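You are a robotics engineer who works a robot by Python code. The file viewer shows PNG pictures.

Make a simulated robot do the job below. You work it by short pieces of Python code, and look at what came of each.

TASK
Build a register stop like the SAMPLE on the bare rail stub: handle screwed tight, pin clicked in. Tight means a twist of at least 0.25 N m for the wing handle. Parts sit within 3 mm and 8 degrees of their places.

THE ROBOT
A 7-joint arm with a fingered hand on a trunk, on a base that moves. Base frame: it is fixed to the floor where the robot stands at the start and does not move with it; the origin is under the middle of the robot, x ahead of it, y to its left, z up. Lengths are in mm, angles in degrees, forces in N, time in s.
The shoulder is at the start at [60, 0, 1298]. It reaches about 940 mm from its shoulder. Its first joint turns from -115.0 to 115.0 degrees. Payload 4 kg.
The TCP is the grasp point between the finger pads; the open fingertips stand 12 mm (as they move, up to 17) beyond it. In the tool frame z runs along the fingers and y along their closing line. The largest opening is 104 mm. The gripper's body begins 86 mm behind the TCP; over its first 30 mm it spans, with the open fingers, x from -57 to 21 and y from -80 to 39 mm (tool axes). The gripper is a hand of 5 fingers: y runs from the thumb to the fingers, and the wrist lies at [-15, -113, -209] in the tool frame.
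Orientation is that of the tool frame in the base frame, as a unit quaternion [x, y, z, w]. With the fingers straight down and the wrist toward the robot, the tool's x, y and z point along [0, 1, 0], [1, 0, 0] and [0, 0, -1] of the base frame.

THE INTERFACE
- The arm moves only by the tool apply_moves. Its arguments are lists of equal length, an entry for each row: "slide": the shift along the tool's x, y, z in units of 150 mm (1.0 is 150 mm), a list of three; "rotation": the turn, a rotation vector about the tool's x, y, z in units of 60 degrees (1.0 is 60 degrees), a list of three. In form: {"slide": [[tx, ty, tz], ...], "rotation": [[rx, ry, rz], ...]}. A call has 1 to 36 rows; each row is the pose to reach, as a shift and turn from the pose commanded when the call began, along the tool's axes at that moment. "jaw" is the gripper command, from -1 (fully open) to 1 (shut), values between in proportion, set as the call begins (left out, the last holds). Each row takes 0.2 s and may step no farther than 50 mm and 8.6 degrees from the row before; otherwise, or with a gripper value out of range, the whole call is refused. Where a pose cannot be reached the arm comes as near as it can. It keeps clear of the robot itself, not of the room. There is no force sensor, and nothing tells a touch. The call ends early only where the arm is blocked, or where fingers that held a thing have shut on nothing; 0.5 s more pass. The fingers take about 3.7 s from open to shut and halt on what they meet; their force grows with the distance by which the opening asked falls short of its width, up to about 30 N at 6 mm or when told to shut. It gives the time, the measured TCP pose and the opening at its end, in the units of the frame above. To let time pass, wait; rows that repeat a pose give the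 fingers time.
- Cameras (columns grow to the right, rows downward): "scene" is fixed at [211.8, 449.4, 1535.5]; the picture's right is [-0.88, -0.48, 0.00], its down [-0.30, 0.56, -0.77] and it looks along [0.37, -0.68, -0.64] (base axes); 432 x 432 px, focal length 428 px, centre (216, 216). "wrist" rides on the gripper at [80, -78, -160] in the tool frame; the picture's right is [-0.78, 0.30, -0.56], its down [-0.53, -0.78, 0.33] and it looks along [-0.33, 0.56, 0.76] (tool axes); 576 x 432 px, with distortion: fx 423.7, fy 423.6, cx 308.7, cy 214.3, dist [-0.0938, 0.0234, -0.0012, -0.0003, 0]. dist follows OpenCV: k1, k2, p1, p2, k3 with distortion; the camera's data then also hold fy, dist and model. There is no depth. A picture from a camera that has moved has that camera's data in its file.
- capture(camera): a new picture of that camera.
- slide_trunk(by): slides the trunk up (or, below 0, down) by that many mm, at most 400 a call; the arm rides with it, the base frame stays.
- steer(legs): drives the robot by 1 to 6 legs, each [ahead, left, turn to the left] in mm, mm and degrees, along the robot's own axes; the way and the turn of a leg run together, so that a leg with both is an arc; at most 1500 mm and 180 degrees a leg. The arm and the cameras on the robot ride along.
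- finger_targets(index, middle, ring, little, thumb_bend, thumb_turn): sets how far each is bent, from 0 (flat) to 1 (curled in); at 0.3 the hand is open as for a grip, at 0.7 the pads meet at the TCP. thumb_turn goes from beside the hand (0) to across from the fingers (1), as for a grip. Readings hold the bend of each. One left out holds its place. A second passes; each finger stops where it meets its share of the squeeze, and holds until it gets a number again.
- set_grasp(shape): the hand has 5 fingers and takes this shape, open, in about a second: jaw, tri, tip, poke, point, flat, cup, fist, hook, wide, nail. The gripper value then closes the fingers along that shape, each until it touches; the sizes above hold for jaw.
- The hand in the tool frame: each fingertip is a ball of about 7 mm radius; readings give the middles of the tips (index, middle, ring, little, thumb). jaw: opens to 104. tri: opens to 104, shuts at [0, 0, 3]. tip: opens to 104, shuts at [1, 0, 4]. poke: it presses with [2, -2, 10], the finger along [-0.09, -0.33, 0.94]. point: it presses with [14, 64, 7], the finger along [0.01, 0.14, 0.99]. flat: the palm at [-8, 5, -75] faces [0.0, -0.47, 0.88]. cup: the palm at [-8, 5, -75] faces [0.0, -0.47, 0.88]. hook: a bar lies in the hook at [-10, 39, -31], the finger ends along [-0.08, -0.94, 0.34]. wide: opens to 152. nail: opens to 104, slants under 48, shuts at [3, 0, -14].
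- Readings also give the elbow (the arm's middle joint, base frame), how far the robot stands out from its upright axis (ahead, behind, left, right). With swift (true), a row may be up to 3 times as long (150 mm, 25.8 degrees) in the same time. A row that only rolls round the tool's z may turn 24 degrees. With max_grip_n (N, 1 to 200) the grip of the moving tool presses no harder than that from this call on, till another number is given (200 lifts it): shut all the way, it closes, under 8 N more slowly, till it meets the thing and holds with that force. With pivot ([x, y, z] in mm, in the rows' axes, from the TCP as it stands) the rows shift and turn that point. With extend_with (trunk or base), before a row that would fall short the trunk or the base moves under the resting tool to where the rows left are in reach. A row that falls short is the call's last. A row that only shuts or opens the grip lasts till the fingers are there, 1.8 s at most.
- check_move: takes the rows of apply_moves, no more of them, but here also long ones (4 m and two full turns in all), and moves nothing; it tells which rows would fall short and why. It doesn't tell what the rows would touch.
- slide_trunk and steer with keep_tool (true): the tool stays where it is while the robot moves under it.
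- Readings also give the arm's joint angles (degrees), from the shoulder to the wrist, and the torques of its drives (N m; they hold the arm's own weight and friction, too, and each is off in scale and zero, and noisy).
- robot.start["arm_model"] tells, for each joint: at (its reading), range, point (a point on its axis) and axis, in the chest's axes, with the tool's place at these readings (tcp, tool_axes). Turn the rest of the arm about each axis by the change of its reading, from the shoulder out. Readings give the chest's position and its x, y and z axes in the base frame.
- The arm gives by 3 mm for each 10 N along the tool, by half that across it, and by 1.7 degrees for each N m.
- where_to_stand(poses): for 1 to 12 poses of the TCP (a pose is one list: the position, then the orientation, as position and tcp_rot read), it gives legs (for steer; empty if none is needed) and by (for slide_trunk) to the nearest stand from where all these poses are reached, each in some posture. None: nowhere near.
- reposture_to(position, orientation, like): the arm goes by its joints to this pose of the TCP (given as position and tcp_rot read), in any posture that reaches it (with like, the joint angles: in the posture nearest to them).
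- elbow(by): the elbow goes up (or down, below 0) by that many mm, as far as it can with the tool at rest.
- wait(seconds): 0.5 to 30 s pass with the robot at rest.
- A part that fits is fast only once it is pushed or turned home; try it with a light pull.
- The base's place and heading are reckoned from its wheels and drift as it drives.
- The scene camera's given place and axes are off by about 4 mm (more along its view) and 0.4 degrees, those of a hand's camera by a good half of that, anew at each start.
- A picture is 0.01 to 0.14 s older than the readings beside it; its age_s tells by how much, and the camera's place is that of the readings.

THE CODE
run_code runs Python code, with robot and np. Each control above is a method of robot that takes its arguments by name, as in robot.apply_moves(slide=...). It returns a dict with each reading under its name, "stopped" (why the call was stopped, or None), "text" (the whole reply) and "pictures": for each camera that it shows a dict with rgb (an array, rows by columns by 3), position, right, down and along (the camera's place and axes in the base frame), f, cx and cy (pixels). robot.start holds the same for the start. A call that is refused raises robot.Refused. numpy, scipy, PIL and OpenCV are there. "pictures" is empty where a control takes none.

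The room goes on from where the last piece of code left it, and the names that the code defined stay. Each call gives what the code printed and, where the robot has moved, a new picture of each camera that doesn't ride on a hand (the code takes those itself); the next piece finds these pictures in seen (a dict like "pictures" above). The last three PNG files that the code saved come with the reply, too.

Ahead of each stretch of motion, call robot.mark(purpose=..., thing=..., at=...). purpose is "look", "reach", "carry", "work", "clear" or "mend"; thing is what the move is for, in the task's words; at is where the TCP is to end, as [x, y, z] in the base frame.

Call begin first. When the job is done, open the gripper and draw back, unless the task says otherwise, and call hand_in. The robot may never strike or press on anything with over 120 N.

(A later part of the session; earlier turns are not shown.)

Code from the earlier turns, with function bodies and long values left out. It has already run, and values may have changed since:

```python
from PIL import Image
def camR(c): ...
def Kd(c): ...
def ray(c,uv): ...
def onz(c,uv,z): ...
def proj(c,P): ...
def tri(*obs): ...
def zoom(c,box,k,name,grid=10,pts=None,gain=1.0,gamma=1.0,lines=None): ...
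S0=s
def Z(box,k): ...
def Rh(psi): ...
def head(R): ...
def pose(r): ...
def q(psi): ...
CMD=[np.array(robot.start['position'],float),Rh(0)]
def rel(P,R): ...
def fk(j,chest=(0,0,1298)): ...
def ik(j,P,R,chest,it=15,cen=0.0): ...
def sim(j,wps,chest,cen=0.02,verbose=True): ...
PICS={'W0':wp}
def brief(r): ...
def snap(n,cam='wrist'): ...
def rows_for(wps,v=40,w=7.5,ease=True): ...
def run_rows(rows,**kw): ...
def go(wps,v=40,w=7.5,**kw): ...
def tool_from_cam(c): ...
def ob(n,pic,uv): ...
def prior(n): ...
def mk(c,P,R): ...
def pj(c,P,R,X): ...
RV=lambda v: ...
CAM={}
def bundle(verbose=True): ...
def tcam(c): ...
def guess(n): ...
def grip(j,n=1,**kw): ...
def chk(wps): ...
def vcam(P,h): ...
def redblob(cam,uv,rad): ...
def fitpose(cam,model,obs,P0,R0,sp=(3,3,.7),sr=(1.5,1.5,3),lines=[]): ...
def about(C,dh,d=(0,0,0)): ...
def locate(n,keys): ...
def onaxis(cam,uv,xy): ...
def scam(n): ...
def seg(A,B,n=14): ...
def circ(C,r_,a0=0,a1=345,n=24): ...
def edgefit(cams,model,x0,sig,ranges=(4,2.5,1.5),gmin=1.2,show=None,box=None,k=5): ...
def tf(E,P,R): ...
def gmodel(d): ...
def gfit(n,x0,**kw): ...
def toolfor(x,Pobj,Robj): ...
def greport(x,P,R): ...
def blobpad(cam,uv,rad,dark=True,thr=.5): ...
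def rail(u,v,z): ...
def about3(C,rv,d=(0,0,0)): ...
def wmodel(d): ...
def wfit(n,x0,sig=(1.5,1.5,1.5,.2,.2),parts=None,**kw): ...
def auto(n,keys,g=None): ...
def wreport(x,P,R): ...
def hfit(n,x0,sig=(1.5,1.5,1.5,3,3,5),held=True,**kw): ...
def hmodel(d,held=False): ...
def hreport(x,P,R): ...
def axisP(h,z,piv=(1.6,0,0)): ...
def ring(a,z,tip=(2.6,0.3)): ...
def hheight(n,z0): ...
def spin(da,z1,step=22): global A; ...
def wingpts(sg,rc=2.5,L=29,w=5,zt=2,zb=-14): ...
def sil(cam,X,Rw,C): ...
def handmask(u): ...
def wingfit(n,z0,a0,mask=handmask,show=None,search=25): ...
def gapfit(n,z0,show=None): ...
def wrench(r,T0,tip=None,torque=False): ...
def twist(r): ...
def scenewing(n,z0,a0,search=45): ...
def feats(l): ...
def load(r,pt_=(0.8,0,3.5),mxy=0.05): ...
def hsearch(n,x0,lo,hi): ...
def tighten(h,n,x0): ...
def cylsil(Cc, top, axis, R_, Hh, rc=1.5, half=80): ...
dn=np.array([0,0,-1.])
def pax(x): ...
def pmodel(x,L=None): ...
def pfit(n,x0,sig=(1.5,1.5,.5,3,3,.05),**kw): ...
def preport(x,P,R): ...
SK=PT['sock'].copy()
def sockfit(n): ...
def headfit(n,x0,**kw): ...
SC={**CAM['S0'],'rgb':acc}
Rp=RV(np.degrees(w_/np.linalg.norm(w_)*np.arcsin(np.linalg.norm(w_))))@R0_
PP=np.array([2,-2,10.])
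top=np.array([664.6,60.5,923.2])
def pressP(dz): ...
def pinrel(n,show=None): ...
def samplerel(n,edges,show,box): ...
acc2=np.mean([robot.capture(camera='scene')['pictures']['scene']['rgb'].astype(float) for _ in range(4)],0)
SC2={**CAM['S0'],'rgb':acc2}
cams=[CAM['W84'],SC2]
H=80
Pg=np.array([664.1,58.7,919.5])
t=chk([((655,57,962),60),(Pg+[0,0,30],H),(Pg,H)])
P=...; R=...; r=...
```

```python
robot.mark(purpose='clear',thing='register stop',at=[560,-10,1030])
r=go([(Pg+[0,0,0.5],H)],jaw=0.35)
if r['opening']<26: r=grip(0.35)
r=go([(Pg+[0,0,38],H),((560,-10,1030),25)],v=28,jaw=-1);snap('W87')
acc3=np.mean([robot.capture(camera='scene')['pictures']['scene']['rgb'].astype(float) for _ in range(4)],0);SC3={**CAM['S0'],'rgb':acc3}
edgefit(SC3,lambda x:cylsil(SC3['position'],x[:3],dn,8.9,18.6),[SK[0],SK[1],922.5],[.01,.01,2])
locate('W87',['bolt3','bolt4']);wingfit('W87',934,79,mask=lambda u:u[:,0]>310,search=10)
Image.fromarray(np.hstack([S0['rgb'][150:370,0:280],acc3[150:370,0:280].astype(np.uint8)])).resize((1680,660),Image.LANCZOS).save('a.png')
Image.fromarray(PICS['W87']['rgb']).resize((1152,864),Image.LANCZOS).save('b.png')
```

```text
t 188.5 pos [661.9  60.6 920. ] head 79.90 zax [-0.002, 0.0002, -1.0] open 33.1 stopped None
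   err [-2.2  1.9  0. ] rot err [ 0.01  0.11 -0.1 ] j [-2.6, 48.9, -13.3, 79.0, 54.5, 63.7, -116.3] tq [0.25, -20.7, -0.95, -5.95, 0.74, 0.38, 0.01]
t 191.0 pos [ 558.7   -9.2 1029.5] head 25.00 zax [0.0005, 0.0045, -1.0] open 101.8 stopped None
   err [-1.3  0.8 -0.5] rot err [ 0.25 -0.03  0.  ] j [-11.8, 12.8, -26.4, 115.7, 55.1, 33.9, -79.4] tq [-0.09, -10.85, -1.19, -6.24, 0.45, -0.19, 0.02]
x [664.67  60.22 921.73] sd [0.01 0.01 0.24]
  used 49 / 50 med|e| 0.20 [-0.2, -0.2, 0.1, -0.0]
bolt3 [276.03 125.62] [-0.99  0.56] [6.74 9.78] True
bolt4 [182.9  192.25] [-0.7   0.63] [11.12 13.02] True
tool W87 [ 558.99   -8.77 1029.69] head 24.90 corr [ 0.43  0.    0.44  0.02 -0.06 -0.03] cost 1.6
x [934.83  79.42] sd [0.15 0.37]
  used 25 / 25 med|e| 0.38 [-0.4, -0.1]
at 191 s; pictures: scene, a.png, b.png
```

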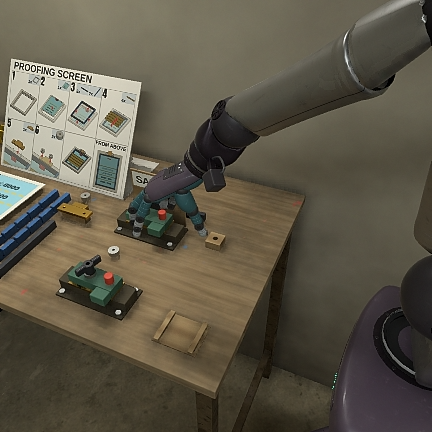

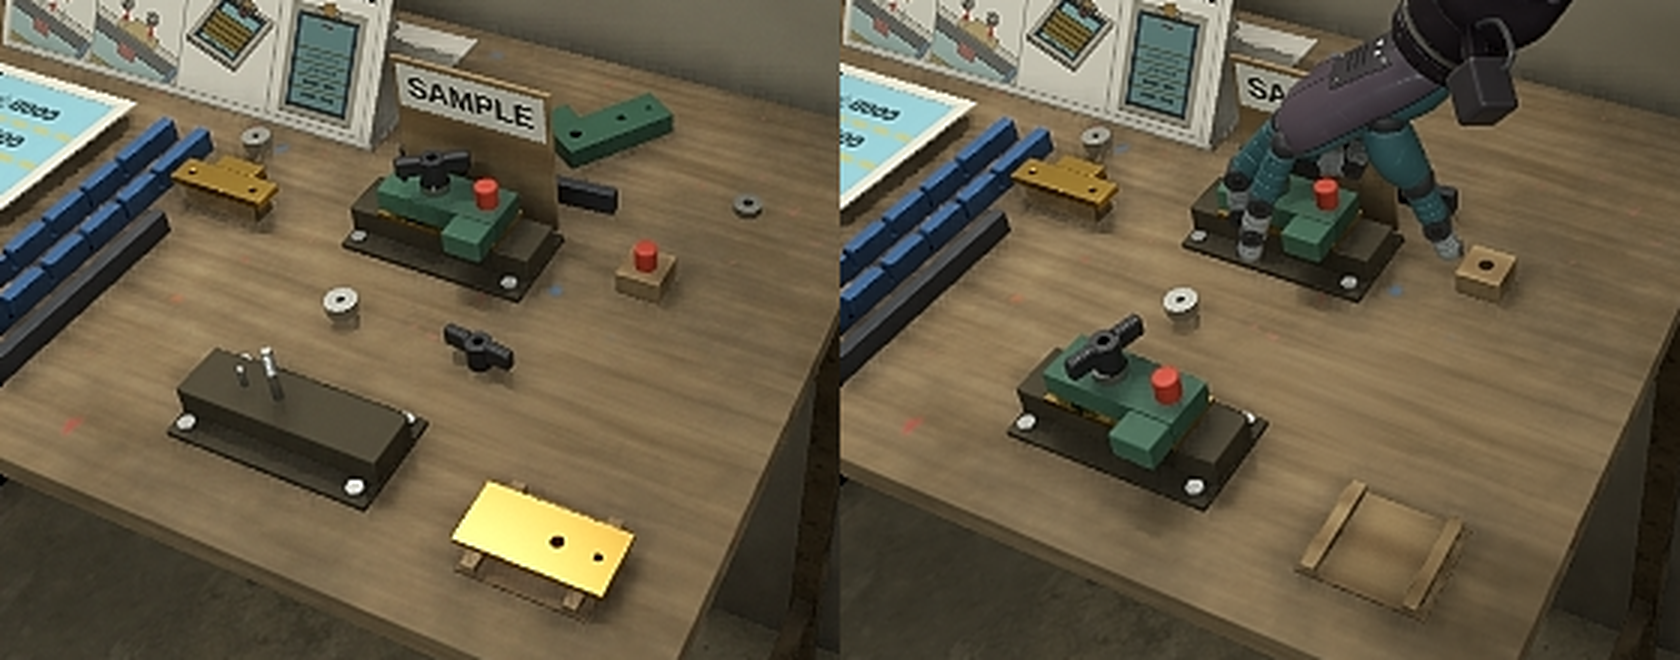

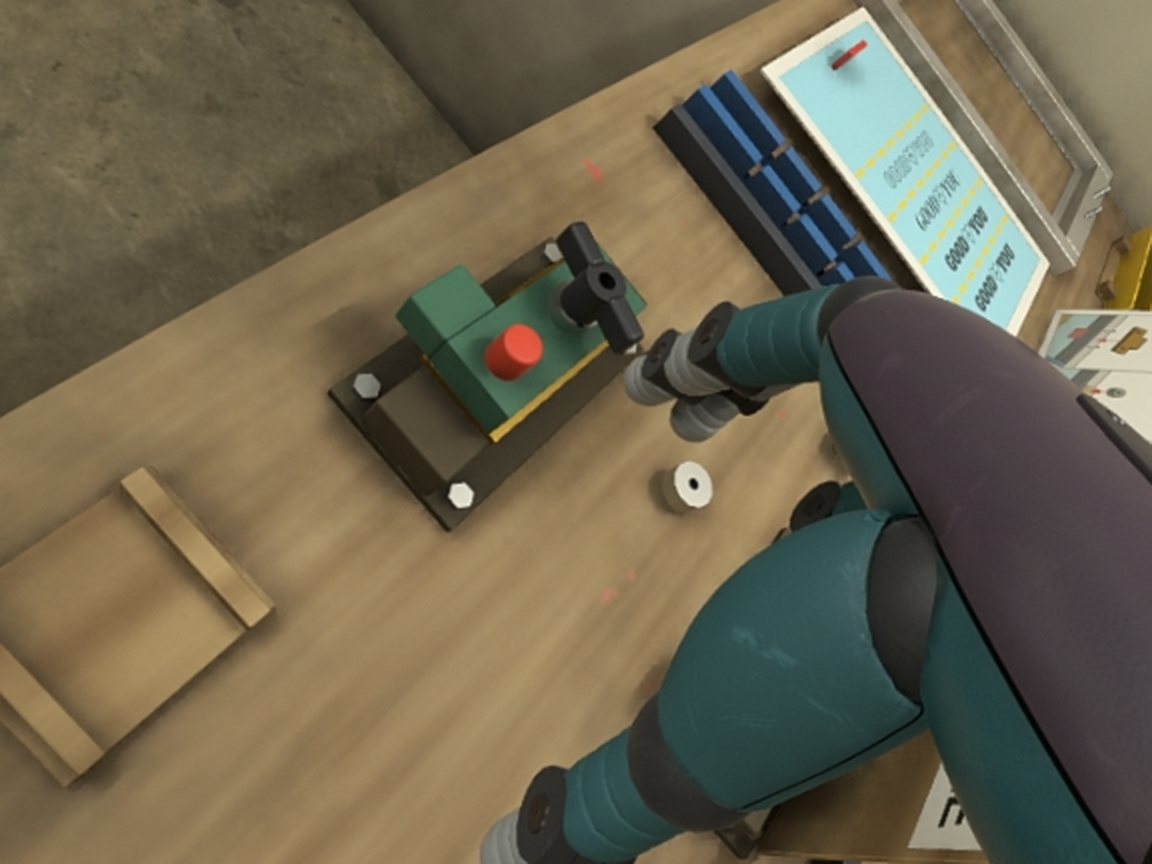

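Request:
hand_in()

```text
Handed in.
```

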